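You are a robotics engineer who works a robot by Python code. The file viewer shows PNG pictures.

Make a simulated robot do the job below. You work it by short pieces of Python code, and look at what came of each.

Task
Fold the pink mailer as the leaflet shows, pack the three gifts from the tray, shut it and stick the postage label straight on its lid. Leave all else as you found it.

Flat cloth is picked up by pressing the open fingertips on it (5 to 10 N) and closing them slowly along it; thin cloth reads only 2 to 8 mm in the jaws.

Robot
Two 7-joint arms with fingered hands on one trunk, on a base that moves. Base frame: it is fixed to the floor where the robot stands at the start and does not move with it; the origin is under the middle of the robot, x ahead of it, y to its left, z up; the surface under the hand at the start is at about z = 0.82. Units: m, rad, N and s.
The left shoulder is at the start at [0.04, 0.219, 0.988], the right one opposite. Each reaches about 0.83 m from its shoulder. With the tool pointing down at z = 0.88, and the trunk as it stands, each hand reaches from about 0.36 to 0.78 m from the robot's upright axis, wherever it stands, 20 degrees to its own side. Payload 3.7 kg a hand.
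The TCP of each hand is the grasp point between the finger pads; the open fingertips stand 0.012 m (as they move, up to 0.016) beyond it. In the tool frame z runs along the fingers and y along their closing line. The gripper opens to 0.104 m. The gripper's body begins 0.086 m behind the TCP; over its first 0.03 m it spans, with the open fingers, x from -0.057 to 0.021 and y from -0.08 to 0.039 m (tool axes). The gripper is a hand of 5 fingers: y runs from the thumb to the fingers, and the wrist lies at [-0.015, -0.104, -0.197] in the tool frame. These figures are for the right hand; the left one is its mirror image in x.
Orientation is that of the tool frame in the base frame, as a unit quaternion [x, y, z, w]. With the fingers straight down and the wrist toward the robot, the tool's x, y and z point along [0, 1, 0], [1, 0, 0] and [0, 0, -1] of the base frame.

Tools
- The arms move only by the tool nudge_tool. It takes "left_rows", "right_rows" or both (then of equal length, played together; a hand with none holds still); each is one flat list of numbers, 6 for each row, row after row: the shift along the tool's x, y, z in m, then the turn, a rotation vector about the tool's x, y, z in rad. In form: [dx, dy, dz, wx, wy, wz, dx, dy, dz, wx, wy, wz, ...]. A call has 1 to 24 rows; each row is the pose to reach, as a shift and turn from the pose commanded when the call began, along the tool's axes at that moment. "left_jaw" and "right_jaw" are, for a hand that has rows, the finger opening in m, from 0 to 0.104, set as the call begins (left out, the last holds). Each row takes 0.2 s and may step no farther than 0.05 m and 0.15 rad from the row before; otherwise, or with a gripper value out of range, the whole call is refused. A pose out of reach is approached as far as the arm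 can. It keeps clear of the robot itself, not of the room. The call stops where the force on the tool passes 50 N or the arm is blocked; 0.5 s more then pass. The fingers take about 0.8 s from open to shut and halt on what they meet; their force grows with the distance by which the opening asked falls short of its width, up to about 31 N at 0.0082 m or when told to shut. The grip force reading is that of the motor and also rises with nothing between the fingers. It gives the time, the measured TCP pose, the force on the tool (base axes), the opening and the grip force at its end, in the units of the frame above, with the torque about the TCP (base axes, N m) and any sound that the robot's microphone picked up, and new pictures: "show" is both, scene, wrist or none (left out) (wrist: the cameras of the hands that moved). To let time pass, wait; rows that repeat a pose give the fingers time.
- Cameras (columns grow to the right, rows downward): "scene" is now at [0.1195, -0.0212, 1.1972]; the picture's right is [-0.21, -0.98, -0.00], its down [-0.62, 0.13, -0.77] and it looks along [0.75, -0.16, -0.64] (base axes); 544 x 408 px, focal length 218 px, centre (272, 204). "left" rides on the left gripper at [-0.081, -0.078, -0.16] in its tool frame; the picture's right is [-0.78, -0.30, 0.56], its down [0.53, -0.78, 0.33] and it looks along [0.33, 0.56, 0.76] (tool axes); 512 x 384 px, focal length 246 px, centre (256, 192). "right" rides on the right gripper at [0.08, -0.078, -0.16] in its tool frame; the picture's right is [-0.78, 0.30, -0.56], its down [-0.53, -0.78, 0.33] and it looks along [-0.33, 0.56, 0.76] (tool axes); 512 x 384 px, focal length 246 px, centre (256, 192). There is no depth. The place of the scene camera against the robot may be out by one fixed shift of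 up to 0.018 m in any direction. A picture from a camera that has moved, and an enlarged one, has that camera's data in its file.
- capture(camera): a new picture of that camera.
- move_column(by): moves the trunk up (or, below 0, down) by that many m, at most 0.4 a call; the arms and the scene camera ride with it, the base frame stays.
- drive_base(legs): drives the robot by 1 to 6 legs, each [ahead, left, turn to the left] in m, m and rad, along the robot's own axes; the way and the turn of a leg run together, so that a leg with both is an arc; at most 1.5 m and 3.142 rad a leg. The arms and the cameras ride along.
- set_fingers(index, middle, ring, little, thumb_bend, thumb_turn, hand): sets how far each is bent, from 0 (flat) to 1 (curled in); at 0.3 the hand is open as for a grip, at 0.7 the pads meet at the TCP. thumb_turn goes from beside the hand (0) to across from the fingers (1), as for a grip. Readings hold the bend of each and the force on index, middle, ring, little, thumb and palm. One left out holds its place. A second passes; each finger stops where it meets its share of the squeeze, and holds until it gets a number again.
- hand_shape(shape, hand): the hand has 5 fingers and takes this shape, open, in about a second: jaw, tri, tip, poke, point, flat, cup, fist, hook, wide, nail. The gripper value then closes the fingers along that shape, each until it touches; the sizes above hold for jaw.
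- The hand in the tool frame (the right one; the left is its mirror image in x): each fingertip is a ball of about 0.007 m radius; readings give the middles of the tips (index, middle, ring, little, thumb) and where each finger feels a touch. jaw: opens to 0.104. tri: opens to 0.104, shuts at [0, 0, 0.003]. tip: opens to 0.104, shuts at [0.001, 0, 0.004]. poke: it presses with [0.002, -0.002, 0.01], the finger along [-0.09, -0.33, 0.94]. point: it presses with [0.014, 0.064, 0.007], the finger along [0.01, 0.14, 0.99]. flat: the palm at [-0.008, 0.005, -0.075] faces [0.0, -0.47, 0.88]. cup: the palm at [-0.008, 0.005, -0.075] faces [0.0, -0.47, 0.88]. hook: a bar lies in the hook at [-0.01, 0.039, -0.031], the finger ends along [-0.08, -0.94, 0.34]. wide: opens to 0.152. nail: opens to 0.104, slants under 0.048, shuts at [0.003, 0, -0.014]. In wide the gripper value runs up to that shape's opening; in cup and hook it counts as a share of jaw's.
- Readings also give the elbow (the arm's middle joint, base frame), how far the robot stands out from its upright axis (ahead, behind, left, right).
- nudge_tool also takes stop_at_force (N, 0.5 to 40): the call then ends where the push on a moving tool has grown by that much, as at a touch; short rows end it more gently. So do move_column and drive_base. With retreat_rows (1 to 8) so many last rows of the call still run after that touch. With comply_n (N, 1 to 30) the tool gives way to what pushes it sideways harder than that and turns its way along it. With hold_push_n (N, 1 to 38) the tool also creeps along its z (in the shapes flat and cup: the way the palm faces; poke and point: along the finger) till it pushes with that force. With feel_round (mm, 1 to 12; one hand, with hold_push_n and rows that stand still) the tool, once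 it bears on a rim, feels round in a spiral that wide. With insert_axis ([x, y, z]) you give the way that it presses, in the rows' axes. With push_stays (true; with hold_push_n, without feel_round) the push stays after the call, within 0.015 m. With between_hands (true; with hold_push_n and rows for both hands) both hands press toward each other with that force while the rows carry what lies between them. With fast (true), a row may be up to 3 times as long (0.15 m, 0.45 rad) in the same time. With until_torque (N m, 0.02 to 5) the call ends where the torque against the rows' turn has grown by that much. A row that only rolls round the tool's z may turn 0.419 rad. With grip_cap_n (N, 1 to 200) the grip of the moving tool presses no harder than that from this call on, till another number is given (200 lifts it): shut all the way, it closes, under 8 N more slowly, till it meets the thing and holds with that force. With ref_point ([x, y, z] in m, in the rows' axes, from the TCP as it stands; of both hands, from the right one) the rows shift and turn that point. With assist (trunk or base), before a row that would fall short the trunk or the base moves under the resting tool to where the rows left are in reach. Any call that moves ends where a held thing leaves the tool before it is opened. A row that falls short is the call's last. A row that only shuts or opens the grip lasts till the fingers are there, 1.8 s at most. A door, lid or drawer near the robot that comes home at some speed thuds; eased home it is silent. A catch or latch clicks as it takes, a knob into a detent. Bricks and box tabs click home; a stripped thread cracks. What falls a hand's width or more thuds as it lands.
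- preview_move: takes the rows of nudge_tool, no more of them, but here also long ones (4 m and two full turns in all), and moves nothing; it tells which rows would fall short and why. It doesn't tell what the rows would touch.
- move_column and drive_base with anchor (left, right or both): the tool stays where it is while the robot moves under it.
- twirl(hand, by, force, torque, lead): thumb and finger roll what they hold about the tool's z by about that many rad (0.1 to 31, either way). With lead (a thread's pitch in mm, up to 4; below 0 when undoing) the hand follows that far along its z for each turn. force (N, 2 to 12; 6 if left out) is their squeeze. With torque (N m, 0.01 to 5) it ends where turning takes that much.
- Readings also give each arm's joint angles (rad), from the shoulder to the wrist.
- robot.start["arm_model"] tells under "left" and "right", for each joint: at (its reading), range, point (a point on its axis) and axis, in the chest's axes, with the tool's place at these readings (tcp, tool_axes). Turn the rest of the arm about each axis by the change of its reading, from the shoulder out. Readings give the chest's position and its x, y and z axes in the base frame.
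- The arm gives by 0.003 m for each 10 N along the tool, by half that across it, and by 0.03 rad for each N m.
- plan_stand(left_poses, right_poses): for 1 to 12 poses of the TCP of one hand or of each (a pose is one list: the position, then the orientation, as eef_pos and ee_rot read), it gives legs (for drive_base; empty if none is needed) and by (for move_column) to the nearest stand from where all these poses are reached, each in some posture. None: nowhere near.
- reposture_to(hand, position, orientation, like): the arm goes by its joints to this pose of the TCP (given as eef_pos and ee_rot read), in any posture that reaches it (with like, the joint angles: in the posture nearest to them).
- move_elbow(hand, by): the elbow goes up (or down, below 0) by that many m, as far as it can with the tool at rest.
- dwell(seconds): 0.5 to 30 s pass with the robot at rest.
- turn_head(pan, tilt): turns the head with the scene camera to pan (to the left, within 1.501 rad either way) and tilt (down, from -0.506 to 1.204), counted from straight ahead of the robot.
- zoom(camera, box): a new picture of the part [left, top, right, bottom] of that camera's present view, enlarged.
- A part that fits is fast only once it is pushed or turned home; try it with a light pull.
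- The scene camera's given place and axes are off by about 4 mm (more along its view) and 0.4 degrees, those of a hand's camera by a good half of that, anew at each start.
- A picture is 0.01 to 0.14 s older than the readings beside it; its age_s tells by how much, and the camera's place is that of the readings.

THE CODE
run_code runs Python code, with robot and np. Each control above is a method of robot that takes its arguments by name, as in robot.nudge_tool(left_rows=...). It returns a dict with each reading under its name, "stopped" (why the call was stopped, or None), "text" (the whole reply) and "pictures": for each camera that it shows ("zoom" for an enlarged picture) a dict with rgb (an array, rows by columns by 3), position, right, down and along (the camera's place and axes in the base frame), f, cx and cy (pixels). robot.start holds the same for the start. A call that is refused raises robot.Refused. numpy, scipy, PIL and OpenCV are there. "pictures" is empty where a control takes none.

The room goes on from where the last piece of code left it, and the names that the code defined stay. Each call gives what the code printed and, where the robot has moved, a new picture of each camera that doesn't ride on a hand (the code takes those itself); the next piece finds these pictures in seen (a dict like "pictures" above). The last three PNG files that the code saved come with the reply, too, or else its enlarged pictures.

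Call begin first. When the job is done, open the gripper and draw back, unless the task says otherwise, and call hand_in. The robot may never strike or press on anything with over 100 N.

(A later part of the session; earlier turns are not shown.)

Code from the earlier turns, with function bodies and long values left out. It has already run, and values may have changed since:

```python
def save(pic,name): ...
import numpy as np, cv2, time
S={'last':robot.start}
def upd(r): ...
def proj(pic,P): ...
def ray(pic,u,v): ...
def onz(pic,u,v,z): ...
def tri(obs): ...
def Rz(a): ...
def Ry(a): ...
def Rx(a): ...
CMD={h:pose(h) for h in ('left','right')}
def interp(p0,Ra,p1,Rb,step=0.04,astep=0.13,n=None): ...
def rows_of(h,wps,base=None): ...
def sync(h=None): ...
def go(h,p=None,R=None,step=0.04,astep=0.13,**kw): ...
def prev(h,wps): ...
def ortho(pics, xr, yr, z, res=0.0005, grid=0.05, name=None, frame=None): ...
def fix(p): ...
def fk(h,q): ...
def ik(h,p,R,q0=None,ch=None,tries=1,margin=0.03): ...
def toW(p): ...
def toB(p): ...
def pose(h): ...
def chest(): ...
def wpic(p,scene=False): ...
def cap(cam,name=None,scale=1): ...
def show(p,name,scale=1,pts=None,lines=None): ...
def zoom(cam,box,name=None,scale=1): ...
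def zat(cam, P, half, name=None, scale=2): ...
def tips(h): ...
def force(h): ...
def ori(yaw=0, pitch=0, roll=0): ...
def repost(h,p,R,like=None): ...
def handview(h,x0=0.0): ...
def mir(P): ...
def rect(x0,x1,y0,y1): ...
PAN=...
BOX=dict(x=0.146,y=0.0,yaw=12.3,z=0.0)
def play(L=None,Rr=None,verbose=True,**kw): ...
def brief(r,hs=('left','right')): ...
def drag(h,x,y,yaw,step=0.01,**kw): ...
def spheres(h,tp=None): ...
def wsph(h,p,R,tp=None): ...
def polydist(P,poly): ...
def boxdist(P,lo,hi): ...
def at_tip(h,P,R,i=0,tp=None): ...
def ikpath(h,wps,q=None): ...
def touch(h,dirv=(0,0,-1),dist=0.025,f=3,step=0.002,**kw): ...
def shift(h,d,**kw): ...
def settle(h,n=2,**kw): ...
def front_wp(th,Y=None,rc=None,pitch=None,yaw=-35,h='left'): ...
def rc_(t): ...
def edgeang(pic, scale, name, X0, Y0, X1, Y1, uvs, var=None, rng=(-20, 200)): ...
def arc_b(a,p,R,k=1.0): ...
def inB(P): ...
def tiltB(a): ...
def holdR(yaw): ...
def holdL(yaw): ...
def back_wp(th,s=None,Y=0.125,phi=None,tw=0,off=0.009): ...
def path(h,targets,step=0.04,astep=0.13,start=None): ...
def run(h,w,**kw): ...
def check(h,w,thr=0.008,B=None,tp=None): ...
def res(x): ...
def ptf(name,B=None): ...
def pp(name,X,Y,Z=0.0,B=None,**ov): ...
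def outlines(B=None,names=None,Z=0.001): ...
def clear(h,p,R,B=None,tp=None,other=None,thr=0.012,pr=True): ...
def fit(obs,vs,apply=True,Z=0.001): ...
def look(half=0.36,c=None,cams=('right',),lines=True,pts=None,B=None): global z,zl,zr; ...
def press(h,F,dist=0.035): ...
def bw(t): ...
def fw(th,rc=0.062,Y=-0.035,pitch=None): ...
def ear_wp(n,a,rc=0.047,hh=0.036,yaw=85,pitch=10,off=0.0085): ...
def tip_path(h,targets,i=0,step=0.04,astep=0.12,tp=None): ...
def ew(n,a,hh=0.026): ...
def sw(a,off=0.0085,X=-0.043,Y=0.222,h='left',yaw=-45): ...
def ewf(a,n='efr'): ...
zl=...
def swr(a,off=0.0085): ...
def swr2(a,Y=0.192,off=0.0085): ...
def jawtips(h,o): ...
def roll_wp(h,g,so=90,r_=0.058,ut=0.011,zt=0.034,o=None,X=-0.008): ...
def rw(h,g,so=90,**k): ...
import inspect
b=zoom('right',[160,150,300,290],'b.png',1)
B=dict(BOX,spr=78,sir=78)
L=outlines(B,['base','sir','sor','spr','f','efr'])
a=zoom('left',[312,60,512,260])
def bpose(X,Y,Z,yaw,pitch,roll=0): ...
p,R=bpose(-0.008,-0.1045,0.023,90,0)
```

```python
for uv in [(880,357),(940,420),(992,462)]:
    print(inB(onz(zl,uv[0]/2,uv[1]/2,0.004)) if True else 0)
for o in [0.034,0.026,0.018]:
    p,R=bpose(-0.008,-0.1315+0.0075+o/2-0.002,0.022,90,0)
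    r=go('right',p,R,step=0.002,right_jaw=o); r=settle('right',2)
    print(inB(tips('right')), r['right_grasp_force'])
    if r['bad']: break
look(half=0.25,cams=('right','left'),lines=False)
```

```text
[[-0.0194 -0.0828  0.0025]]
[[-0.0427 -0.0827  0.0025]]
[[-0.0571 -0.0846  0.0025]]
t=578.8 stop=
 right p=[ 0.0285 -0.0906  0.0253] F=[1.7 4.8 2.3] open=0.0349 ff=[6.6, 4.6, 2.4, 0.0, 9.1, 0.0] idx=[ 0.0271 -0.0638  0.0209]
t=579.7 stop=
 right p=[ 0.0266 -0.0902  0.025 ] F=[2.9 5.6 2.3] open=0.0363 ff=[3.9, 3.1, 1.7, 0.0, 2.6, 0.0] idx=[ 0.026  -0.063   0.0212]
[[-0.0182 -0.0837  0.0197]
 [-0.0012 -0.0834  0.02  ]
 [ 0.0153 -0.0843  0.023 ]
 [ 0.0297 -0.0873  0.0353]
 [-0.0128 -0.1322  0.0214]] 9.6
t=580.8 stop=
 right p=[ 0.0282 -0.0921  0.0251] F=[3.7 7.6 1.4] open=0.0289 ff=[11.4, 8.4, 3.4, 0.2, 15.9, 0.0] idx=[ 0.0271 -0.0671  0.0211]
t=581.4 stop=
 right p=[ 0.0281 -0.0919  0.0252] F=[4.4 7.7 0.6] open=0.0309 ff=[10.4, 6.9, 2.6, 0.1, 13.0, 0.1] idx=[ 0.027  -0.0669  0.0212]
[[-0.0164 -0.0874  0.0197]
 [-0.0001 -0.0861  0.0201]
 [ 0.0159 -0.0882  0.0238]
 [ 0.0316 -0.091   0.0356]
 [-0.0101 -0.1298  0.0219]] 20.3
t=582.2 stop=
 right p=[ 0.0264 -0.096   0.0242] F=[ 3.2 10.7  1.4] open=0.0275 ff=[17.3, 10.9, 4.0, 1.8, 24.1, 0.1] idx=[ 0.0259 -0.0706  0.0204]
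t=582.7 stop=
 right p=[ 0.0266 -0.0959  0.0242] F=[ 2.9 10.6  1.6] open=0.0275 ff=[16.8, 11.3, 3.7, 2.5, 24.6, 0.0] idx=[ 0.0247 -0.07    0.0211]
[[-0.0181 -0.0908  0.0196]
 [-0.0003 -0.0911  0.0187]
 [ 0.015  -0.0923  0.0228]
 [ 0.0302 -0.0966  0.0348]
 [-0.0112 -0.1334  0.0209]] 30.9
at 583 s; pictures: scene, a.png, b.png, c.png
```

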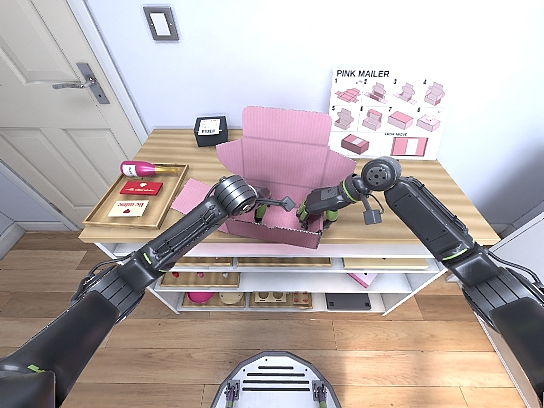

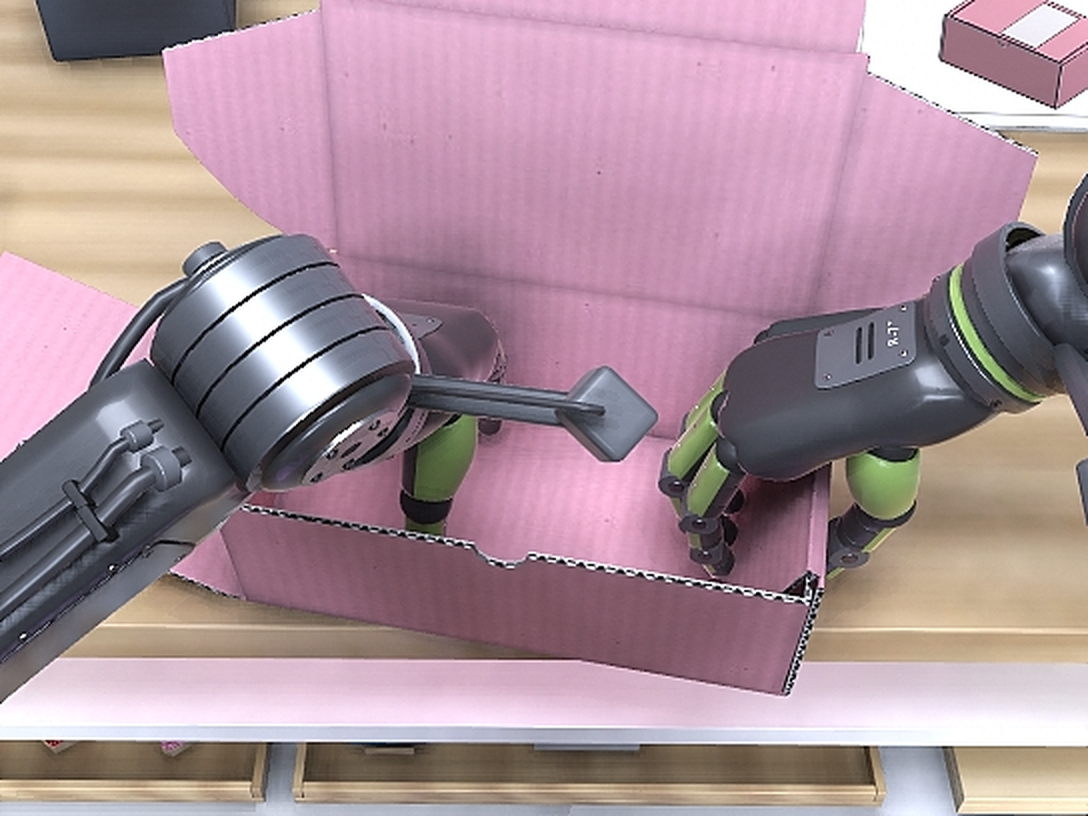

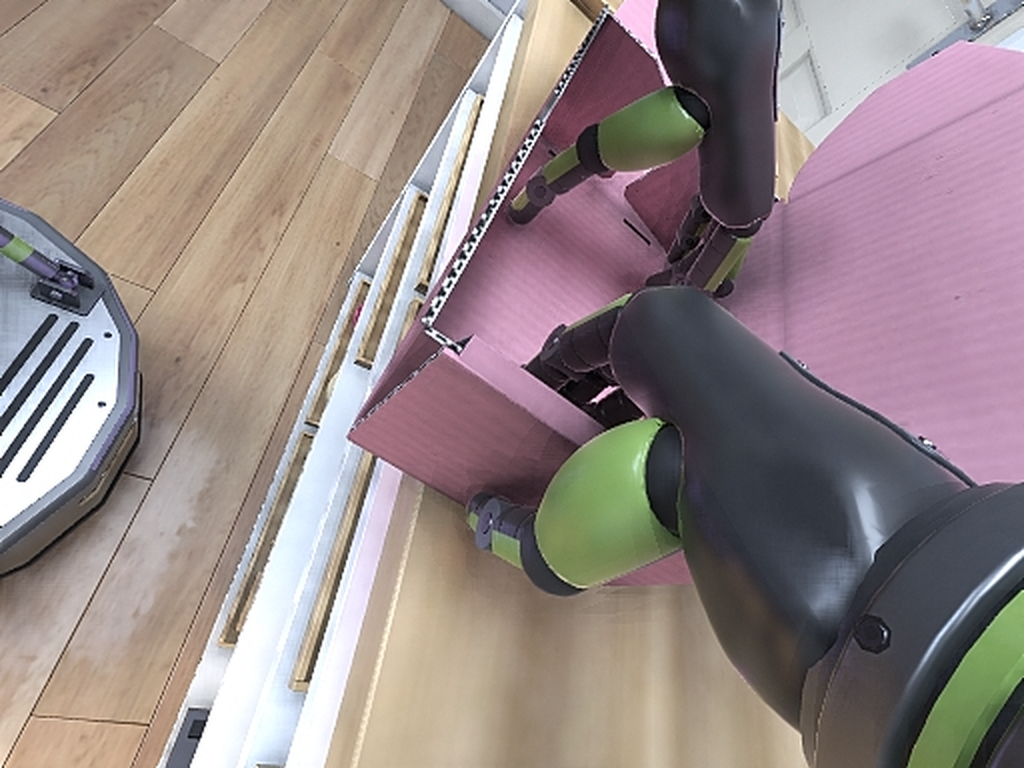

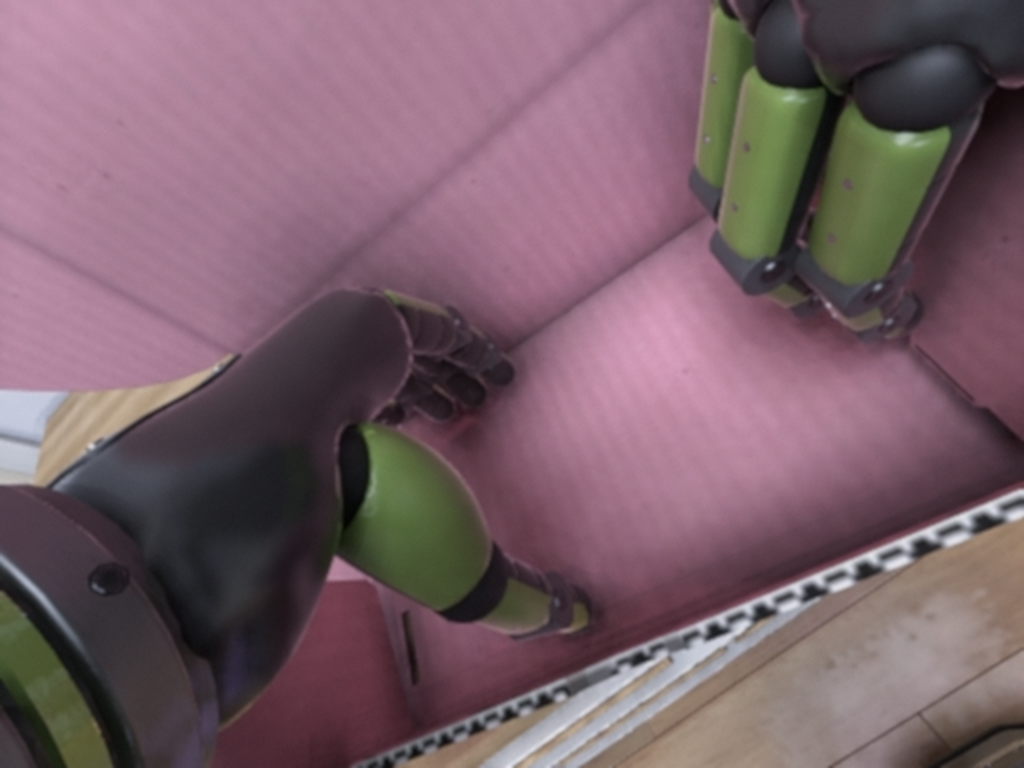

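```python
a=zoom('left',[432,150,512,230],'a.png',2)
b=zoom('right',[200,140,270,210],'b.png',2)
c=zat('scene',pp('spr',0,-0.212),0.1); show(c,'c.png',2)
```

```text
at 583 s; pictures: a.png, b.png, c.png
```

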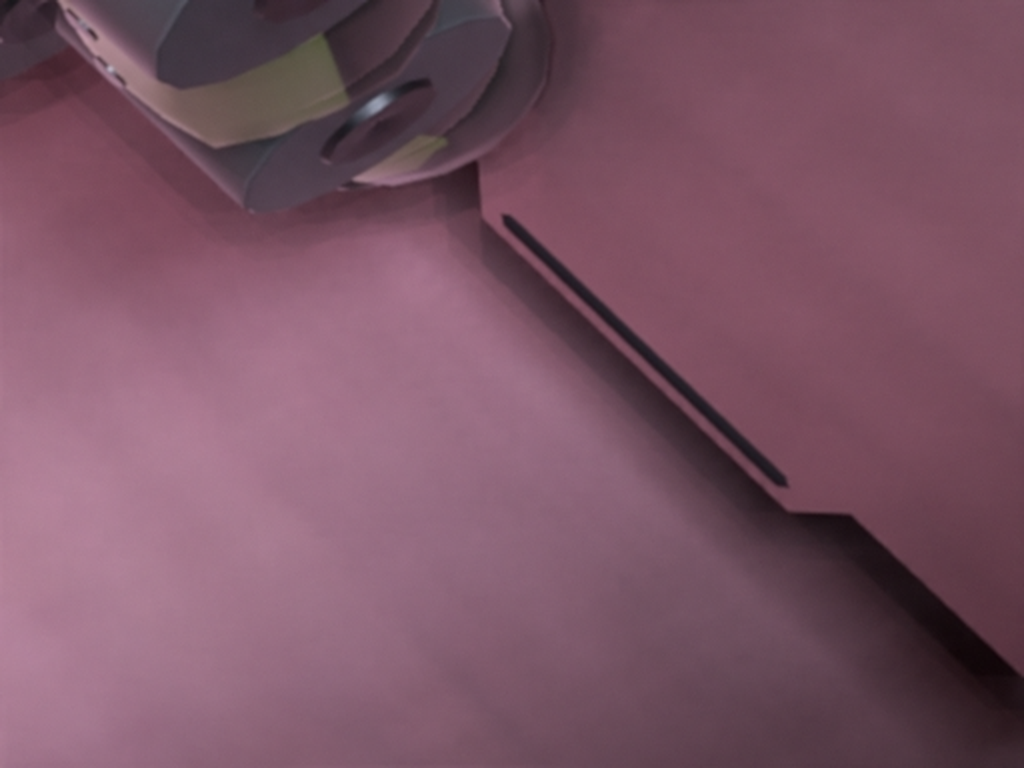

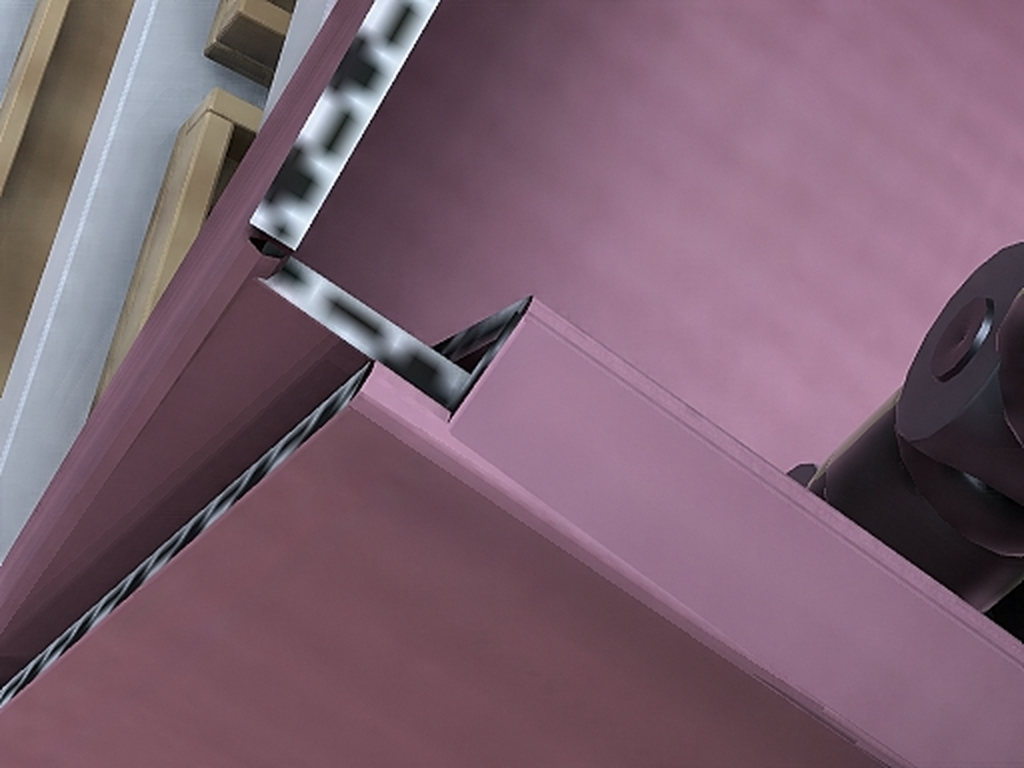

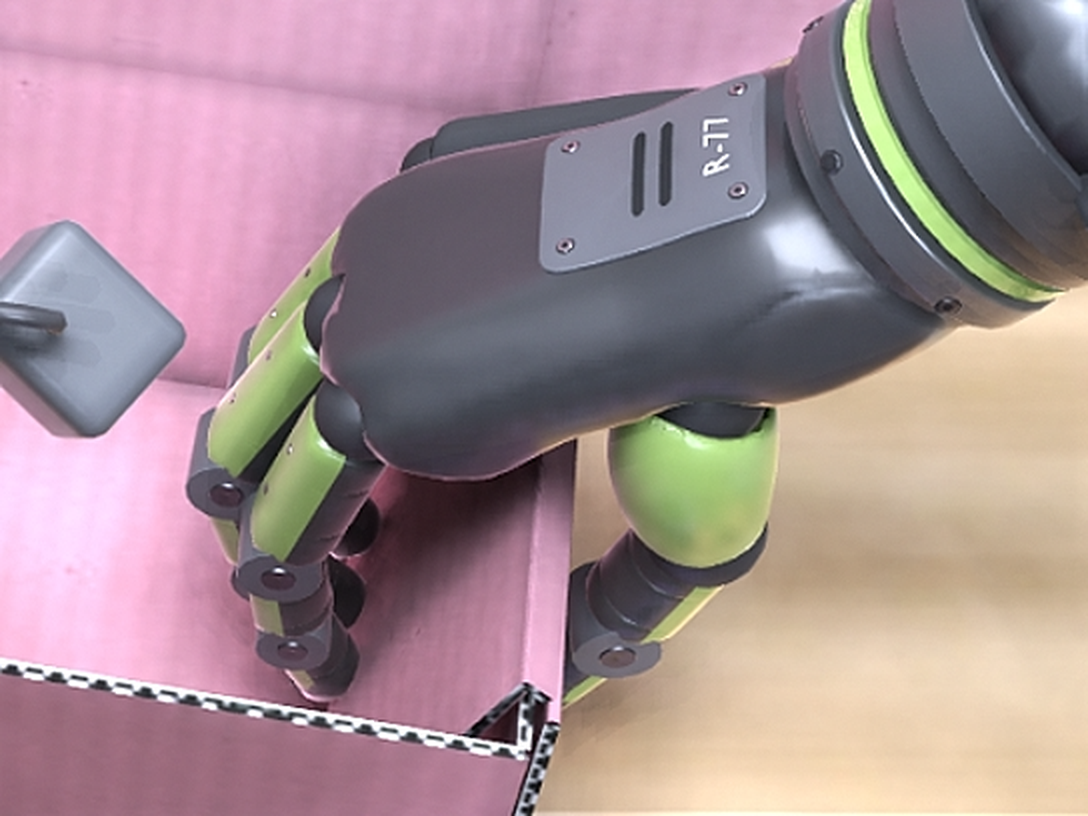

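```python
r=shift('left',[0,0,-0.005],step=0.002); r=settle('left',1)
def rstate(h='right'):
    r=S['last']; t=inB(tips(h))
    print('  open %.4f'%r[h+'_opening'],'F',force(h).round(1),'ff',r[h+'_finger forces'],'mid',t[1],'thumb',t[4],'L',force('left' if h=='right' else 'right').round(1))
for pitch,Y,Z in [(0,-0.115,0.022),(5,-0.116,0.023),(10,-0.117,0.024)]:
    p,R=bpose(-0.008,Y,Z,90,pitch)
    r=go('right',p,R,step=0.002,astep=0.04,right_jaw=0.0,verbose=False); r=settle('right',1,verbose=False)
    rstate()
    if r['bad']: break
look(half=0.25,cams=('right','left'),lines=False)
```

```text
t=583.5 stop=
 left p=[0.0706 0.0527 0.013 ] F=[-1.1 -1.9 28.5] open=0.0825 ff=[0.0, 14.1, 0.0, 0.0, 17.8, 0.1] idx=[0.118  0.0374 0.0108]
t=583.8 stop=
 left p=[0.0706 0.0526 0.013 ] F=[-2.6 -2.5 28.7] open=0.0825 ff=[0.0, 14.4, 0.0, 0.1, 17.1, 0.0] idx=[0.118  0.0374 0.0108]
  open 0.0272 F [ 4.6 10.   0.2] ff [16.2, 11.0, 3.4, 1.7, 24.7, 0.1] mid [-0.0005 -0.0911  0.0188] thumb [-0.0115 -0.1333  0.0211] L [-3.1 -0.6 28.6]
  open 0.0266 F [ 4.8  9.9 -0.5] ff [14.6, 10.0, 4.5, 2.8, 25.6, 0.0] mid [-0.0006 -0.0907  0.0203] thumb [-0.0114 -0.1316  0.0195] L [-2.1 -2.1 28.3]
  open 0.0272 F [ 2.7 10.3 -0.4] ff [15.4, 9.8, 4.3, 3.5, 27.8, 0.1] mid [ 0.0003 -0.0914  0.0236] thumb [-0.0116 -0.133   0.0185] L [-1.5 -2.7 27.9]
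at 588 s; pictures: scene, a.png, b.png, c.png
```

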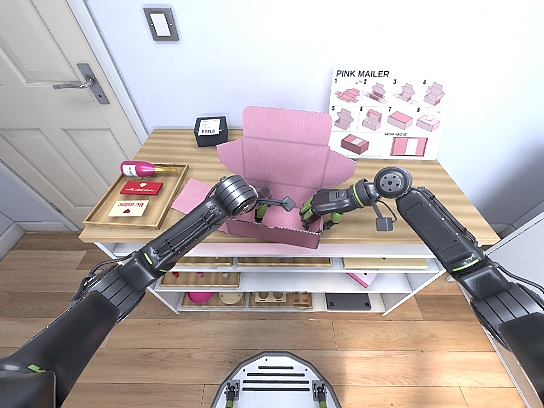

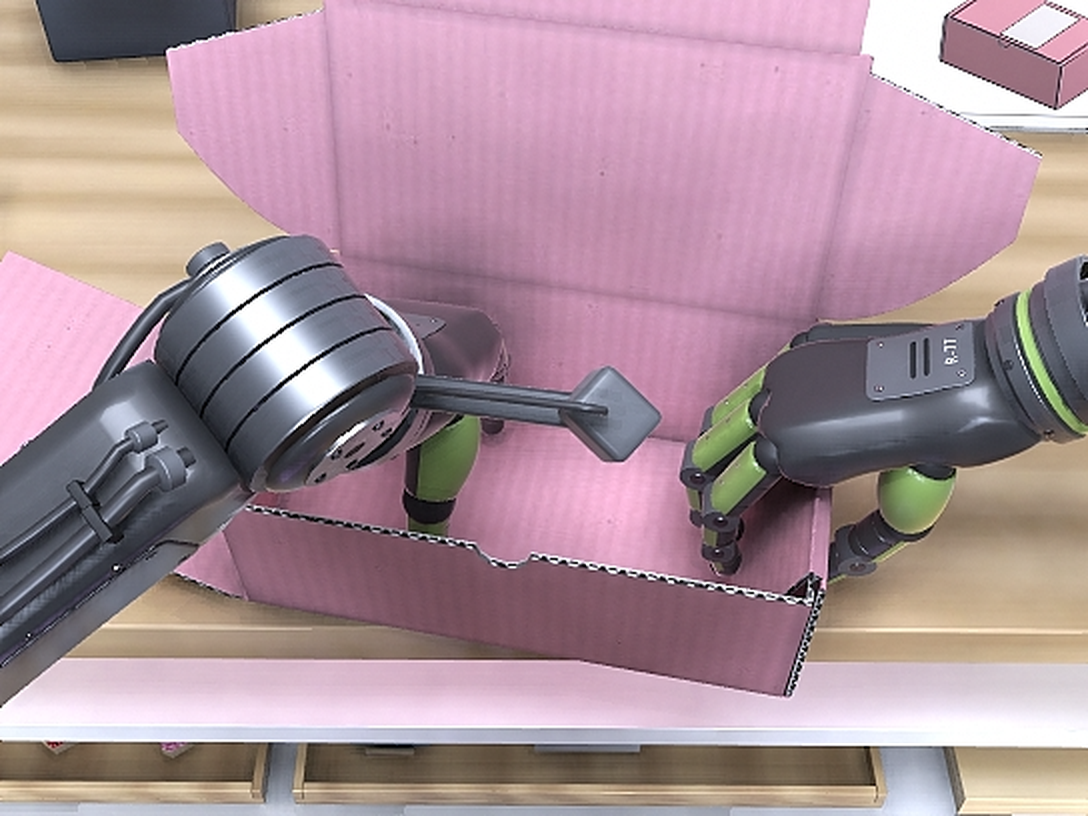

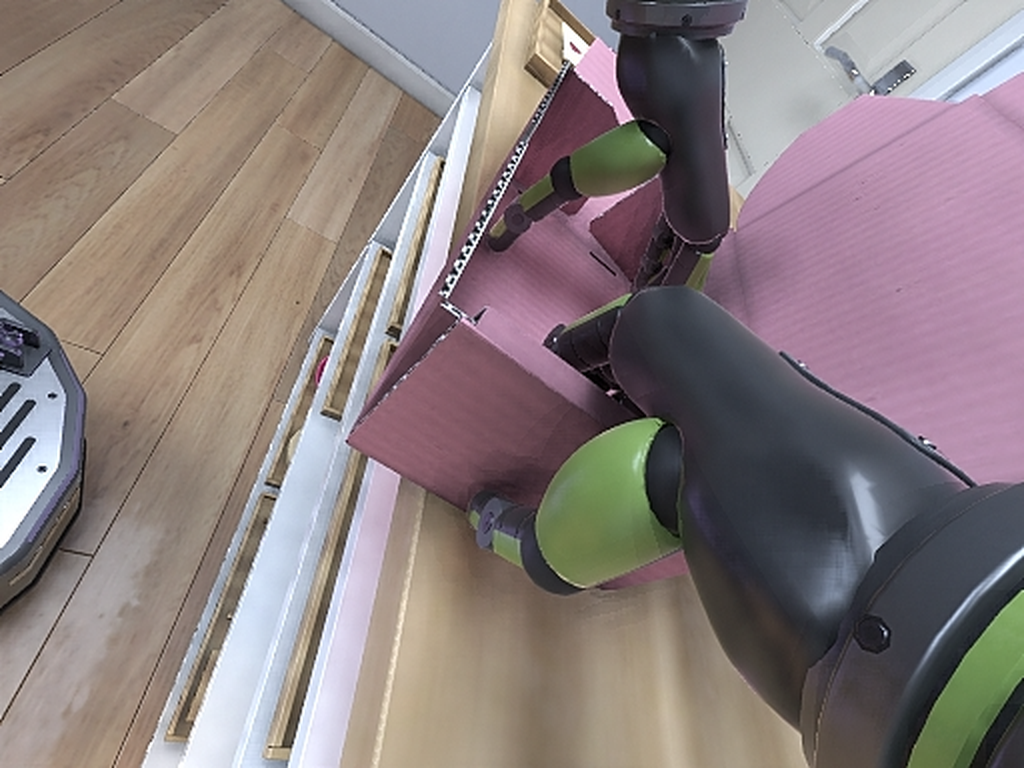

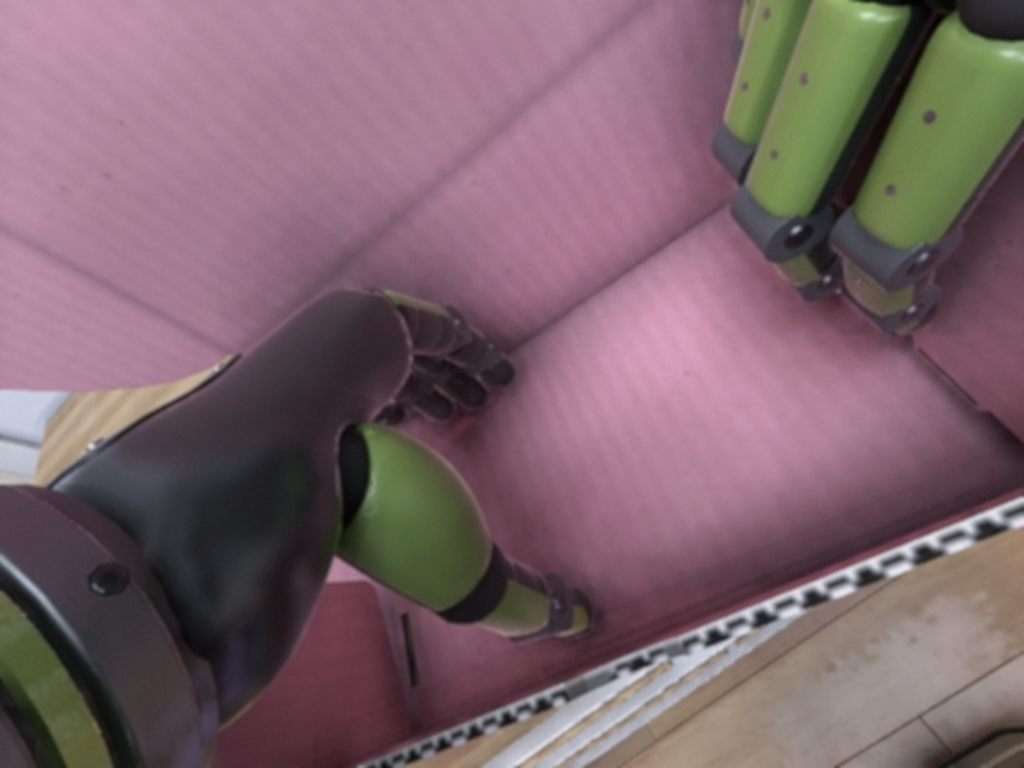

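```python
b2=zoom('right',[205,130,275,200],'b.png',2)
c2=zat('scene',pp('spr',-0.05,-0.212),0.05); show(c2,'c.png',2)
a2=zoom('left',[432,150,512,230],'a.png',2)
print(a2['position'],b2['position'],inB(a2['position']),inB(b2['position']))
```

```text
[-0.0228 -0.007   0.172 ] [-0.0713 -0.1845  0.1689] [[-0.0766 -0.0379  0.1705]] [[-0.0909 -0.2213  0.1674]]
at 588 s; pictures: b.png, c.png, a.png
```

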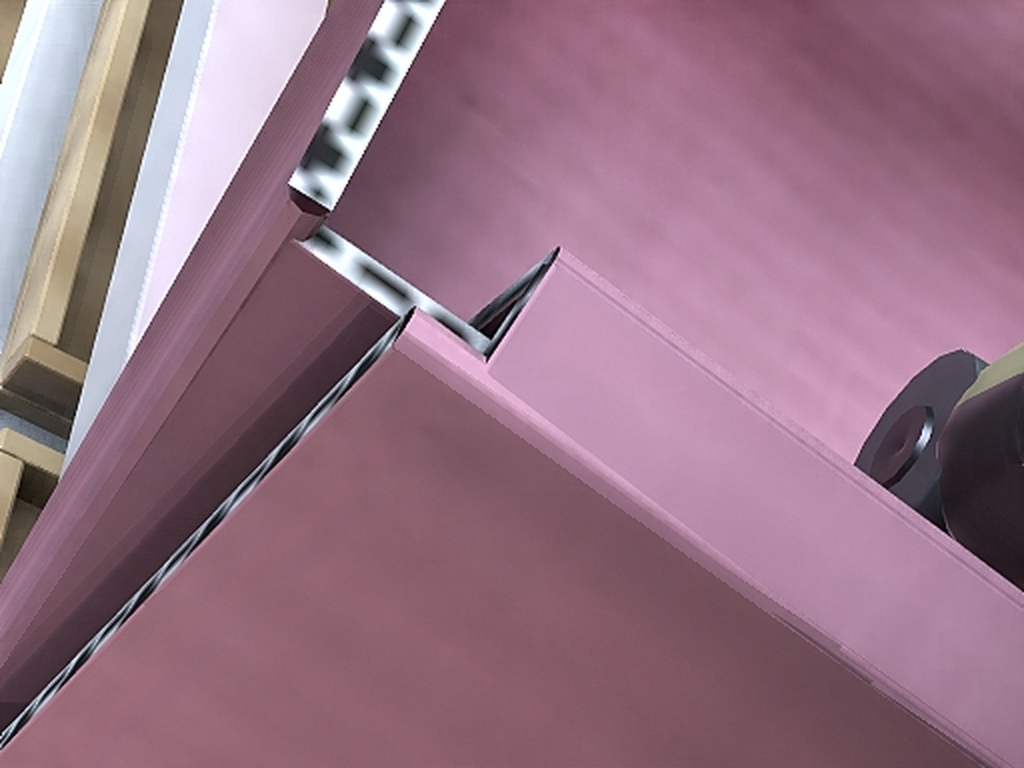

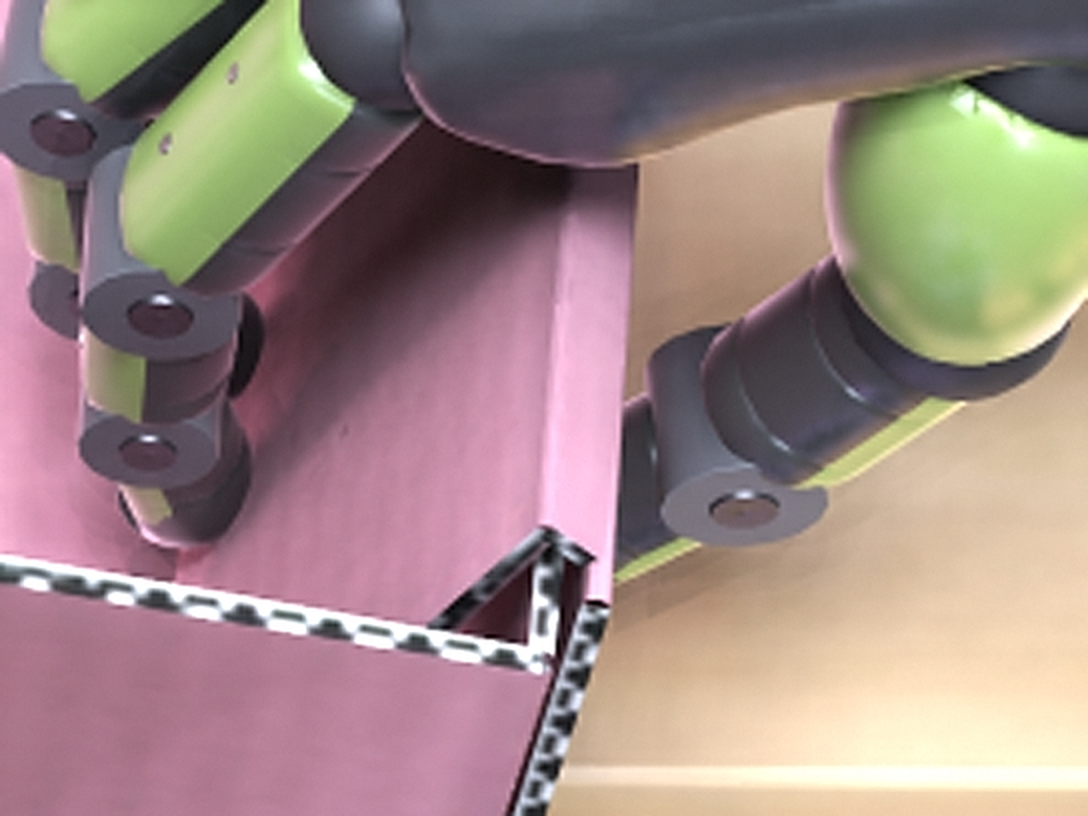

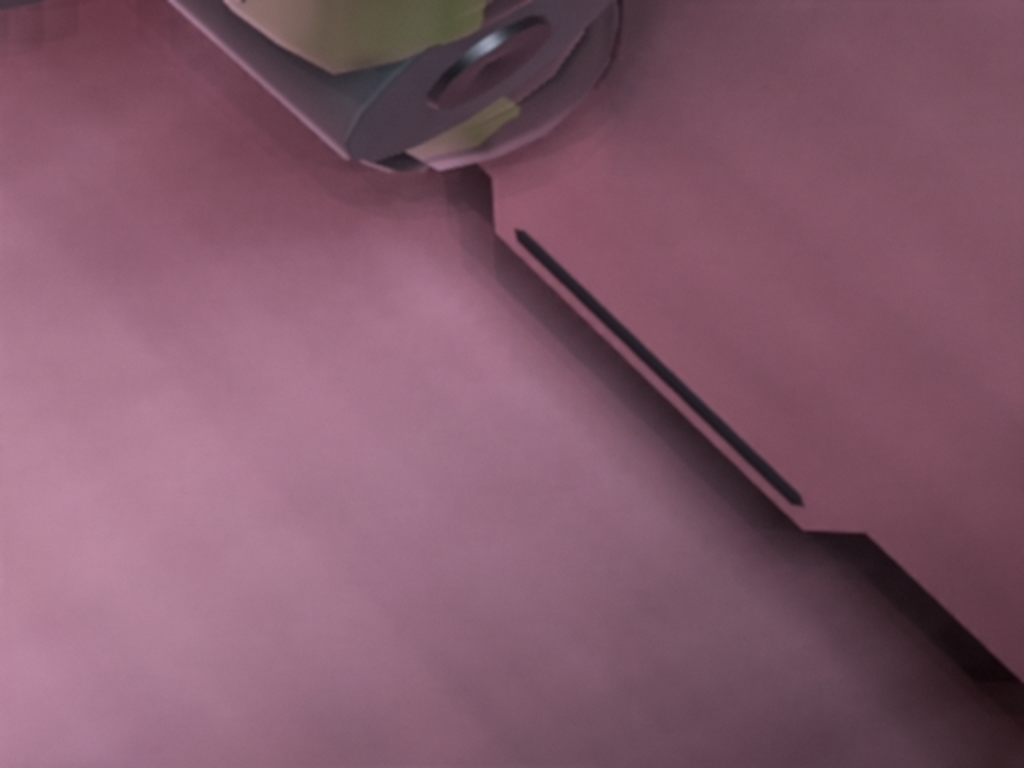

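```python
def T2(ub,uc):
    P,e=tri([(b2,ub[0]/2,ub[1]/2),(c2,uc[0]/2,uc[1]/2)]); return inB(P)[0].round(4),np.round(e,4)
print('spine inner top',T2((558,248),(547,526)))
print('spine outer top',T2((487,368),(594,558)))
print('outer wall corner top',T2((405,322),(603,602)))
print('front wall top corner',T2((310,197),(547,662)))
print('ear top',T2((312,235),(545,650)))
# intersect with plane X_b=-0.063
def onX(pic,u,v,X):
    o,d=ray(pic,u,v); ob=inB(o)[0]; db=inB(o+d)[0]-ob; s=(X-ob[0])/db[0]; return (ob+s*db).round(4)
for n,uv in [('in',(547,526)),('out',(594,558)),('inner edge low',(432,625))]: print(n,onX(c2,uv[0]/2,uv[1]/2,-0.0632))
for uv in [(496,235),(803,530),(866,533)]:
    print([inB(onz(a2,uv[0]/2,uv[1]/2,zz))[0].round(4) for zz in (0.003,0.006,0.009)])
```

```text
spine inner top (array([-0.0652, -0.1204,  0.0873]), array([0.0001, 0.0001]))
spine outer top (array([-0.0647, -0.1253,  0.0829]), array([0., 0.]))
outer wall corner top (array([-0.0694, -0.1263,  0.083 ]), array([0.0001, 0.0001]))
front wall top corner (array([-0.076 , -0.1218,  0.0819]), array([0.0002, 0.0002]))
ear top (array([-0.0743, -0.1219,  0.0805]), array([0.0004, 0.0004]))
in [-0.0632 -0.1208  0.0844]
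out [-0.0632 -0.1256  0.0807]
inner edge low [-0.0632 -0.1132  0.0663]
[array([-0.0206, -0.093 ,  0.0015]), array([-0.0216, -0.0921,  0.0045]), array([-0.0226, -0.0911,  0.0075])]
[array([-0.0431, -0.093 ,  0.0015]), array([-0.0437, -0.092 ,  0.0045]), array([-0.0443, -0.0911,  0.0075])]
[array([-0.0446, -0.0951,  0.0015]), array([-0.0452, -0.094 ,  0.0045]), array([-0.0458, -0.093 ,  0.0075])]
at 588 s; pictures: none, as the robot has not moved
```

```python
from PIL import Image
BOX['y']-=0.003*np.cos(np.radians(BOX['yaw'])); BOX['x']+=0.003*np.sin(np.radians(BOX['yaw']))
Pc=pp('sor',-0.058,-0.207)
ims=[]
def snap():
    c_=zat('scene',Pc,0.04); l_=zoom('left',[412,150,512,250])
    ims.append((Image.fromarray(c_['rgb']).resize((480,360)),Image.fromarray(l_['rgb']).resize((480,360))))
    return c_,l_
snaps=[snap()]
for o in [0.036,0.046,0.065]:
    p,R=bpose(-0.008,-0.1315+0.0075+o/2-0.001,0.026,90,5)
    r=go('right',p,R,step=0.004,right_jaw=o,verbose=False); r=settle('right',2,verbose=False); rstate()
    snaps.append(snap())
def sheet(ims,name='a.png'):
    n=len(ims); m=len(ims[0]); w,h_=ims[0][0].size
    im=Image.new('RGB',(w*n,h_*m))
    for i,t in enumerate(ims):
        for j,x in enumerate(t): im.paste(x,(i*w,j*h_))
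    im.save(name)
sheet(ims)
```

```text
! right err 0.0014 0.008
 >> ['stopped in row 2 (right hand): the held thing left the tool; the commanded pose is now the measured one']
  open 0.0370 F [-0.1  0.8 -0.3] ff [0.4, 0.3, 0.1, 0.1, 0.0, 0.0] mid [ 0.0022 -0.0827  0.024 ] thumb [-0.0081 -0.1326  0.0215] L [-0.5 -0.3  5.5]
  open 0.0470 F [-0.1  1.   0.3] ff [0.4, 0.1, 0.1, 0.1, 0.1, 0.0] mid [ 0.0007 -0.0731  0.0248] thumb [-0.0104 -0.1349  0.0212] L [-0.2 -0.8  4.3]
  open 0.0642 F [-0.5 -1.6  0.1] ff [0.9, 0.0, 1.3, 0.2, 4.1, 0.0] mid [ 0.0004 -0.0564  0.026 ] thumb [-0.0115 -0.1327  0.0204] L [-0.8 -0.5  3.8]
at 595 s; pictures: scene, a.png
```

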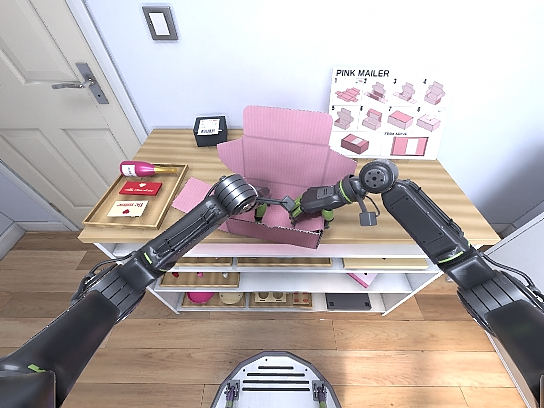

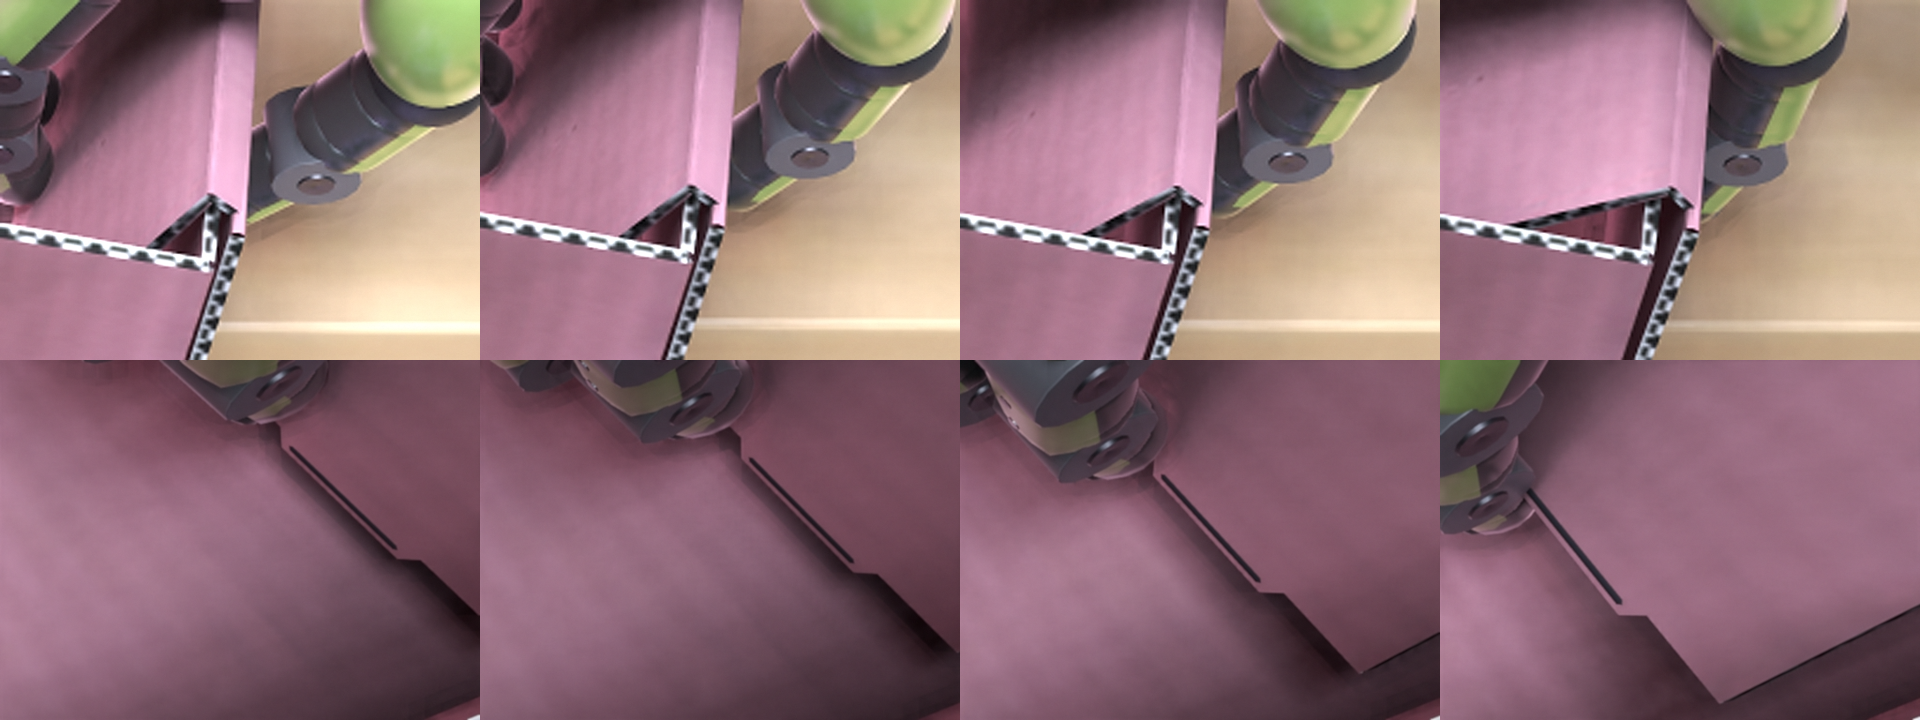

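```python
sync('left'); r=shift('left',[0,0,-0.009],step=0.002); r=settle('left',1)
o=0.046
p,R=bpose(-0.008,-0.1315+0.0075+o/2-0.002,0.028,90,8)
r=go('right',p,R,step=0.003,right_jaw=o,verbose=False); r=settle('right',2,verbose=False); rstate()
print(r['right_bend'])
r=upd(robot.set_fingers(thumb_bend=0.38,hand='right')); print(r['right_bend'],r['right_fingertips'][4]); rstate()
r=upd(robot.set_fingers(thumb_turn=0.5,hand='right')); print(r['right_bend'],r['right_fingertips'][4]); rstate()
look(half=0.2,c=pp('base',0,-0.1,0.05),lines=False)
```

```text
t=596.9 stop=
 left p=[0.0724 0.051  0.0149] F=[-0.8  0.4 19.7] open=0.0828 ff=[0.0, 7.1, 0.0, 0.1, 14.3, 0.0] idx=[0.1197 0.0356 0.0128]
t=597.2 stop=
 left p=[0.0724 0.051  0.0149] F=[-0.8  0.1 19.5] open=0.0828 ff=[0.1, 6.8, 0.1, 0.0, 14.3, 0.0] idx=[0.1197 0.0356 0.0128]
  open 0.0367 F [-1.  -0.3 -0.3] ff [0.0, 0.3, 0.1, 0.1, 0.2, 0.0] mid [ 0.0001 -0.0812  0.0293] thumb [-0.0108 -0.131   0.0223] L [ 1.1  1.  19.6]
[0.57, 0.58, 0.53, 0.52, 0.56, 1.0]
[0.57, 0.58, 0.53, 0.52, 0.37, 1.0] [-0.004, -0.0489, 0.0026]
  open 0.0587 F [-0.7  1.  -0.2] ff [0.1, 0.4, 0.1, 0.0, 0.0, 0.1] mid [ 0.0001 -0.0813  0.0292] thumb [-0.007  -0.1533  0.0191] L [ 0.3  1.9 19.2]
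[0.57, 0.58, 0.53, 0.52, 0.4, 0.67] [0.0501, -0.0507, -0.0067]
  open 0.0715 F [-0.1  0.5  0.3] ff [0.1, 0.4, 0.0, 0.0, 0.0, 0.0] mid [ 0.0001 -0.0813  0.0293] thumb [-0.0611 -0.1566  0.0279] L [ 1.   0.8 19.2]
at 602 s; pictures: scene, a.png, b.png
```

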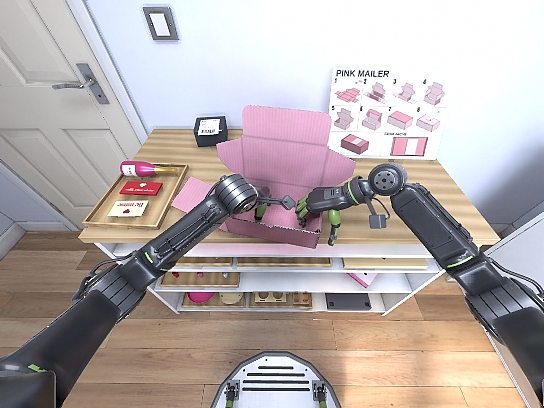

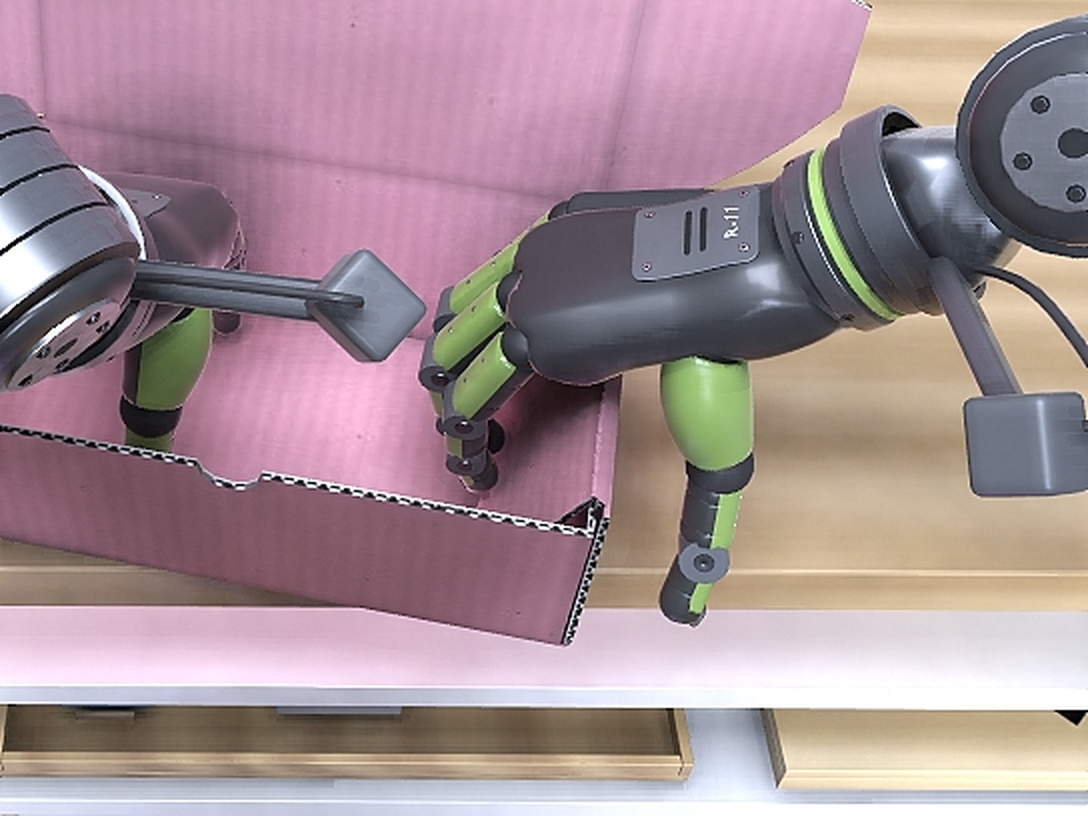

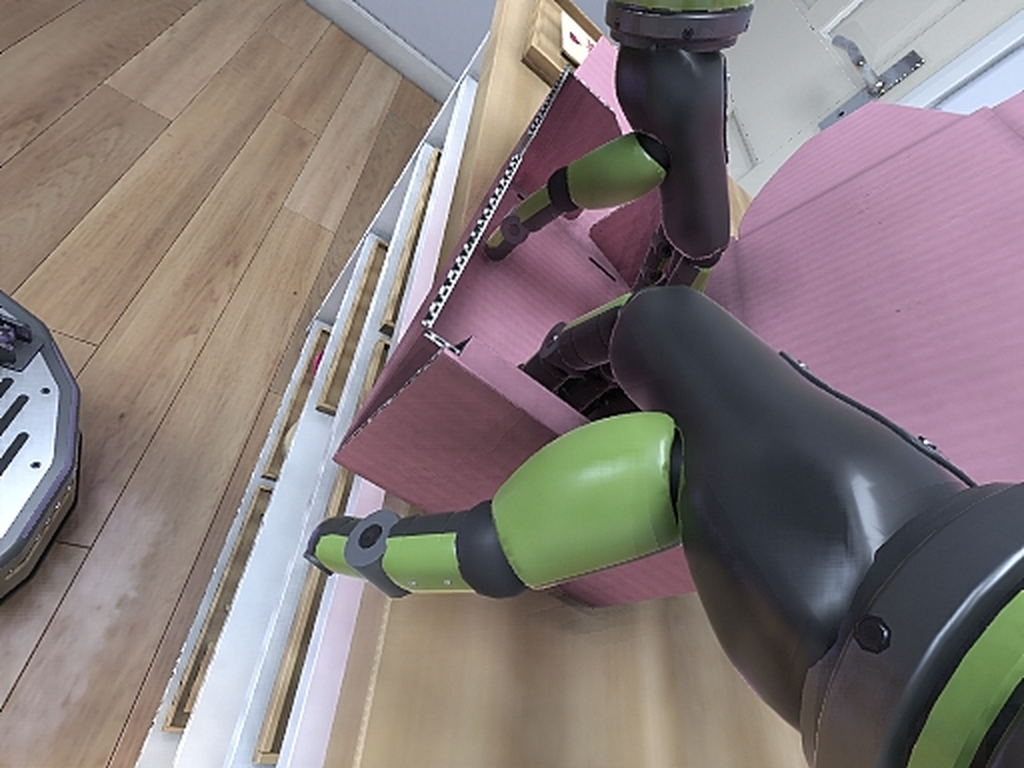

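```python
def bw(X,Y,Z):
    Rb,tb=ptf('base'); return Rb@np.array([X,Y,Z])+tb
def fing(h,b,**kw):
    return upd(robot.set_fingers(index=b,middle=b,ring=b,little=b,hand=h,**kw))
r=upd(robot.set_fingers(thumb_turn=0.25,thumb_bend=0.38,hand='right'))
def tipgo(h,X,Y,Z,pitch,i=1,**kw):
    sg=1 if h=='left' else -1
    R=ori(BOX['yaw']-sg*90,pitch); t=np.array(S['last'][h+'_fingertips'][i])
    return go(h,bw(X,Y,Z)-R@t,R,verbose=False,**kw)
tipgo('right',0.002,-0.083,0.038,12,step=0.004); rstate()
for b_ in [0.49,0.42]:
    fing('right',b_); rstate()
    r=tipgo('right',0.002,-0.083,0.038,15,step=0.004,stop_at_force=8); rstate(); print(r['right_touch'])
r=tipgo('right',0.002,-0.080,0.022,15,step=0.002,stop_at_force=5); rstate(); print(r['right_touch'])
look(half=0.12,c=pp('base',0,-0.11,0.07),lines=False)
```

```text
  open 0.1014 F [0.5 1.  0.3] ff [0.1, 0.4, 0.0, 0.0, 0.0, 0.0] mid [-0.0003 -0.0856  0.0379] thumb [-0.1052 -0.1535  0.0739] L [ 0.   1.3 19.5]
  open 0.1070 F [0.3 0.2 0.6] ff [0.5, 0.2, 0.0, 0.0, 0.0, 0.0] mid [-0.001  -0.0753  0.0408] thumb [-0.106  -0.1529  0.0742] L [ 0.1  1.5 19.6]
  open 0.1066 F [ 0.3  1.1 -0.2] ff [0.6, 0.2, 0.0, 0.0, 0.0, 0.0] mid [-0.0002 -0.0846  0.0389] thumb [-0.1053 -0.1635  0.0688] L [ 0.7  2.  19. ]
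[[0.0067, 0.0279, 0.0059], None, None, None, None]
  open 0.1100 F [-0.4  0.5  0.2] ff [0.8, 0.0, 0.0, 0.1, 0.0, 0.1] mid [ 0.0004 -0.0752  0.041 ] thumb [-0.1055 -0.1631  0.0689] L [ 0.7  1.  19.6]
  open 0.1113 F [-0.8  1.8  0. ] ff [0.5, 0.5, 0.0, 0.1, 0.0, 0.1] mid [-0.0008 -0.0841  0.0385] thumb [-0.1058 -0.1724  0.0673] L [ 0.5  1.3 18.9]
[[0.0077, 0.0362, 0.0068], [-0.0108, 0.0369, 0.0067], None, None, None]
 ! right err 0.0121 0.015
  open 0.1110 F [0.7 2.5 2.3] ff [0.7, 0.1, 0.0, 2.9, 0.0, 0.0] mid [ 0.0015 -0.0843  0.0354] thumb [-0.1036 -0.1724  0.0614] L [ 1.2 -0.7  3.2]
[[0.0074, 0.0347, 0.0065], None, None, [-0.0476, 0.0201, -0.0541], None]
at 611 s; pictures: scene, a.png, b.png
```

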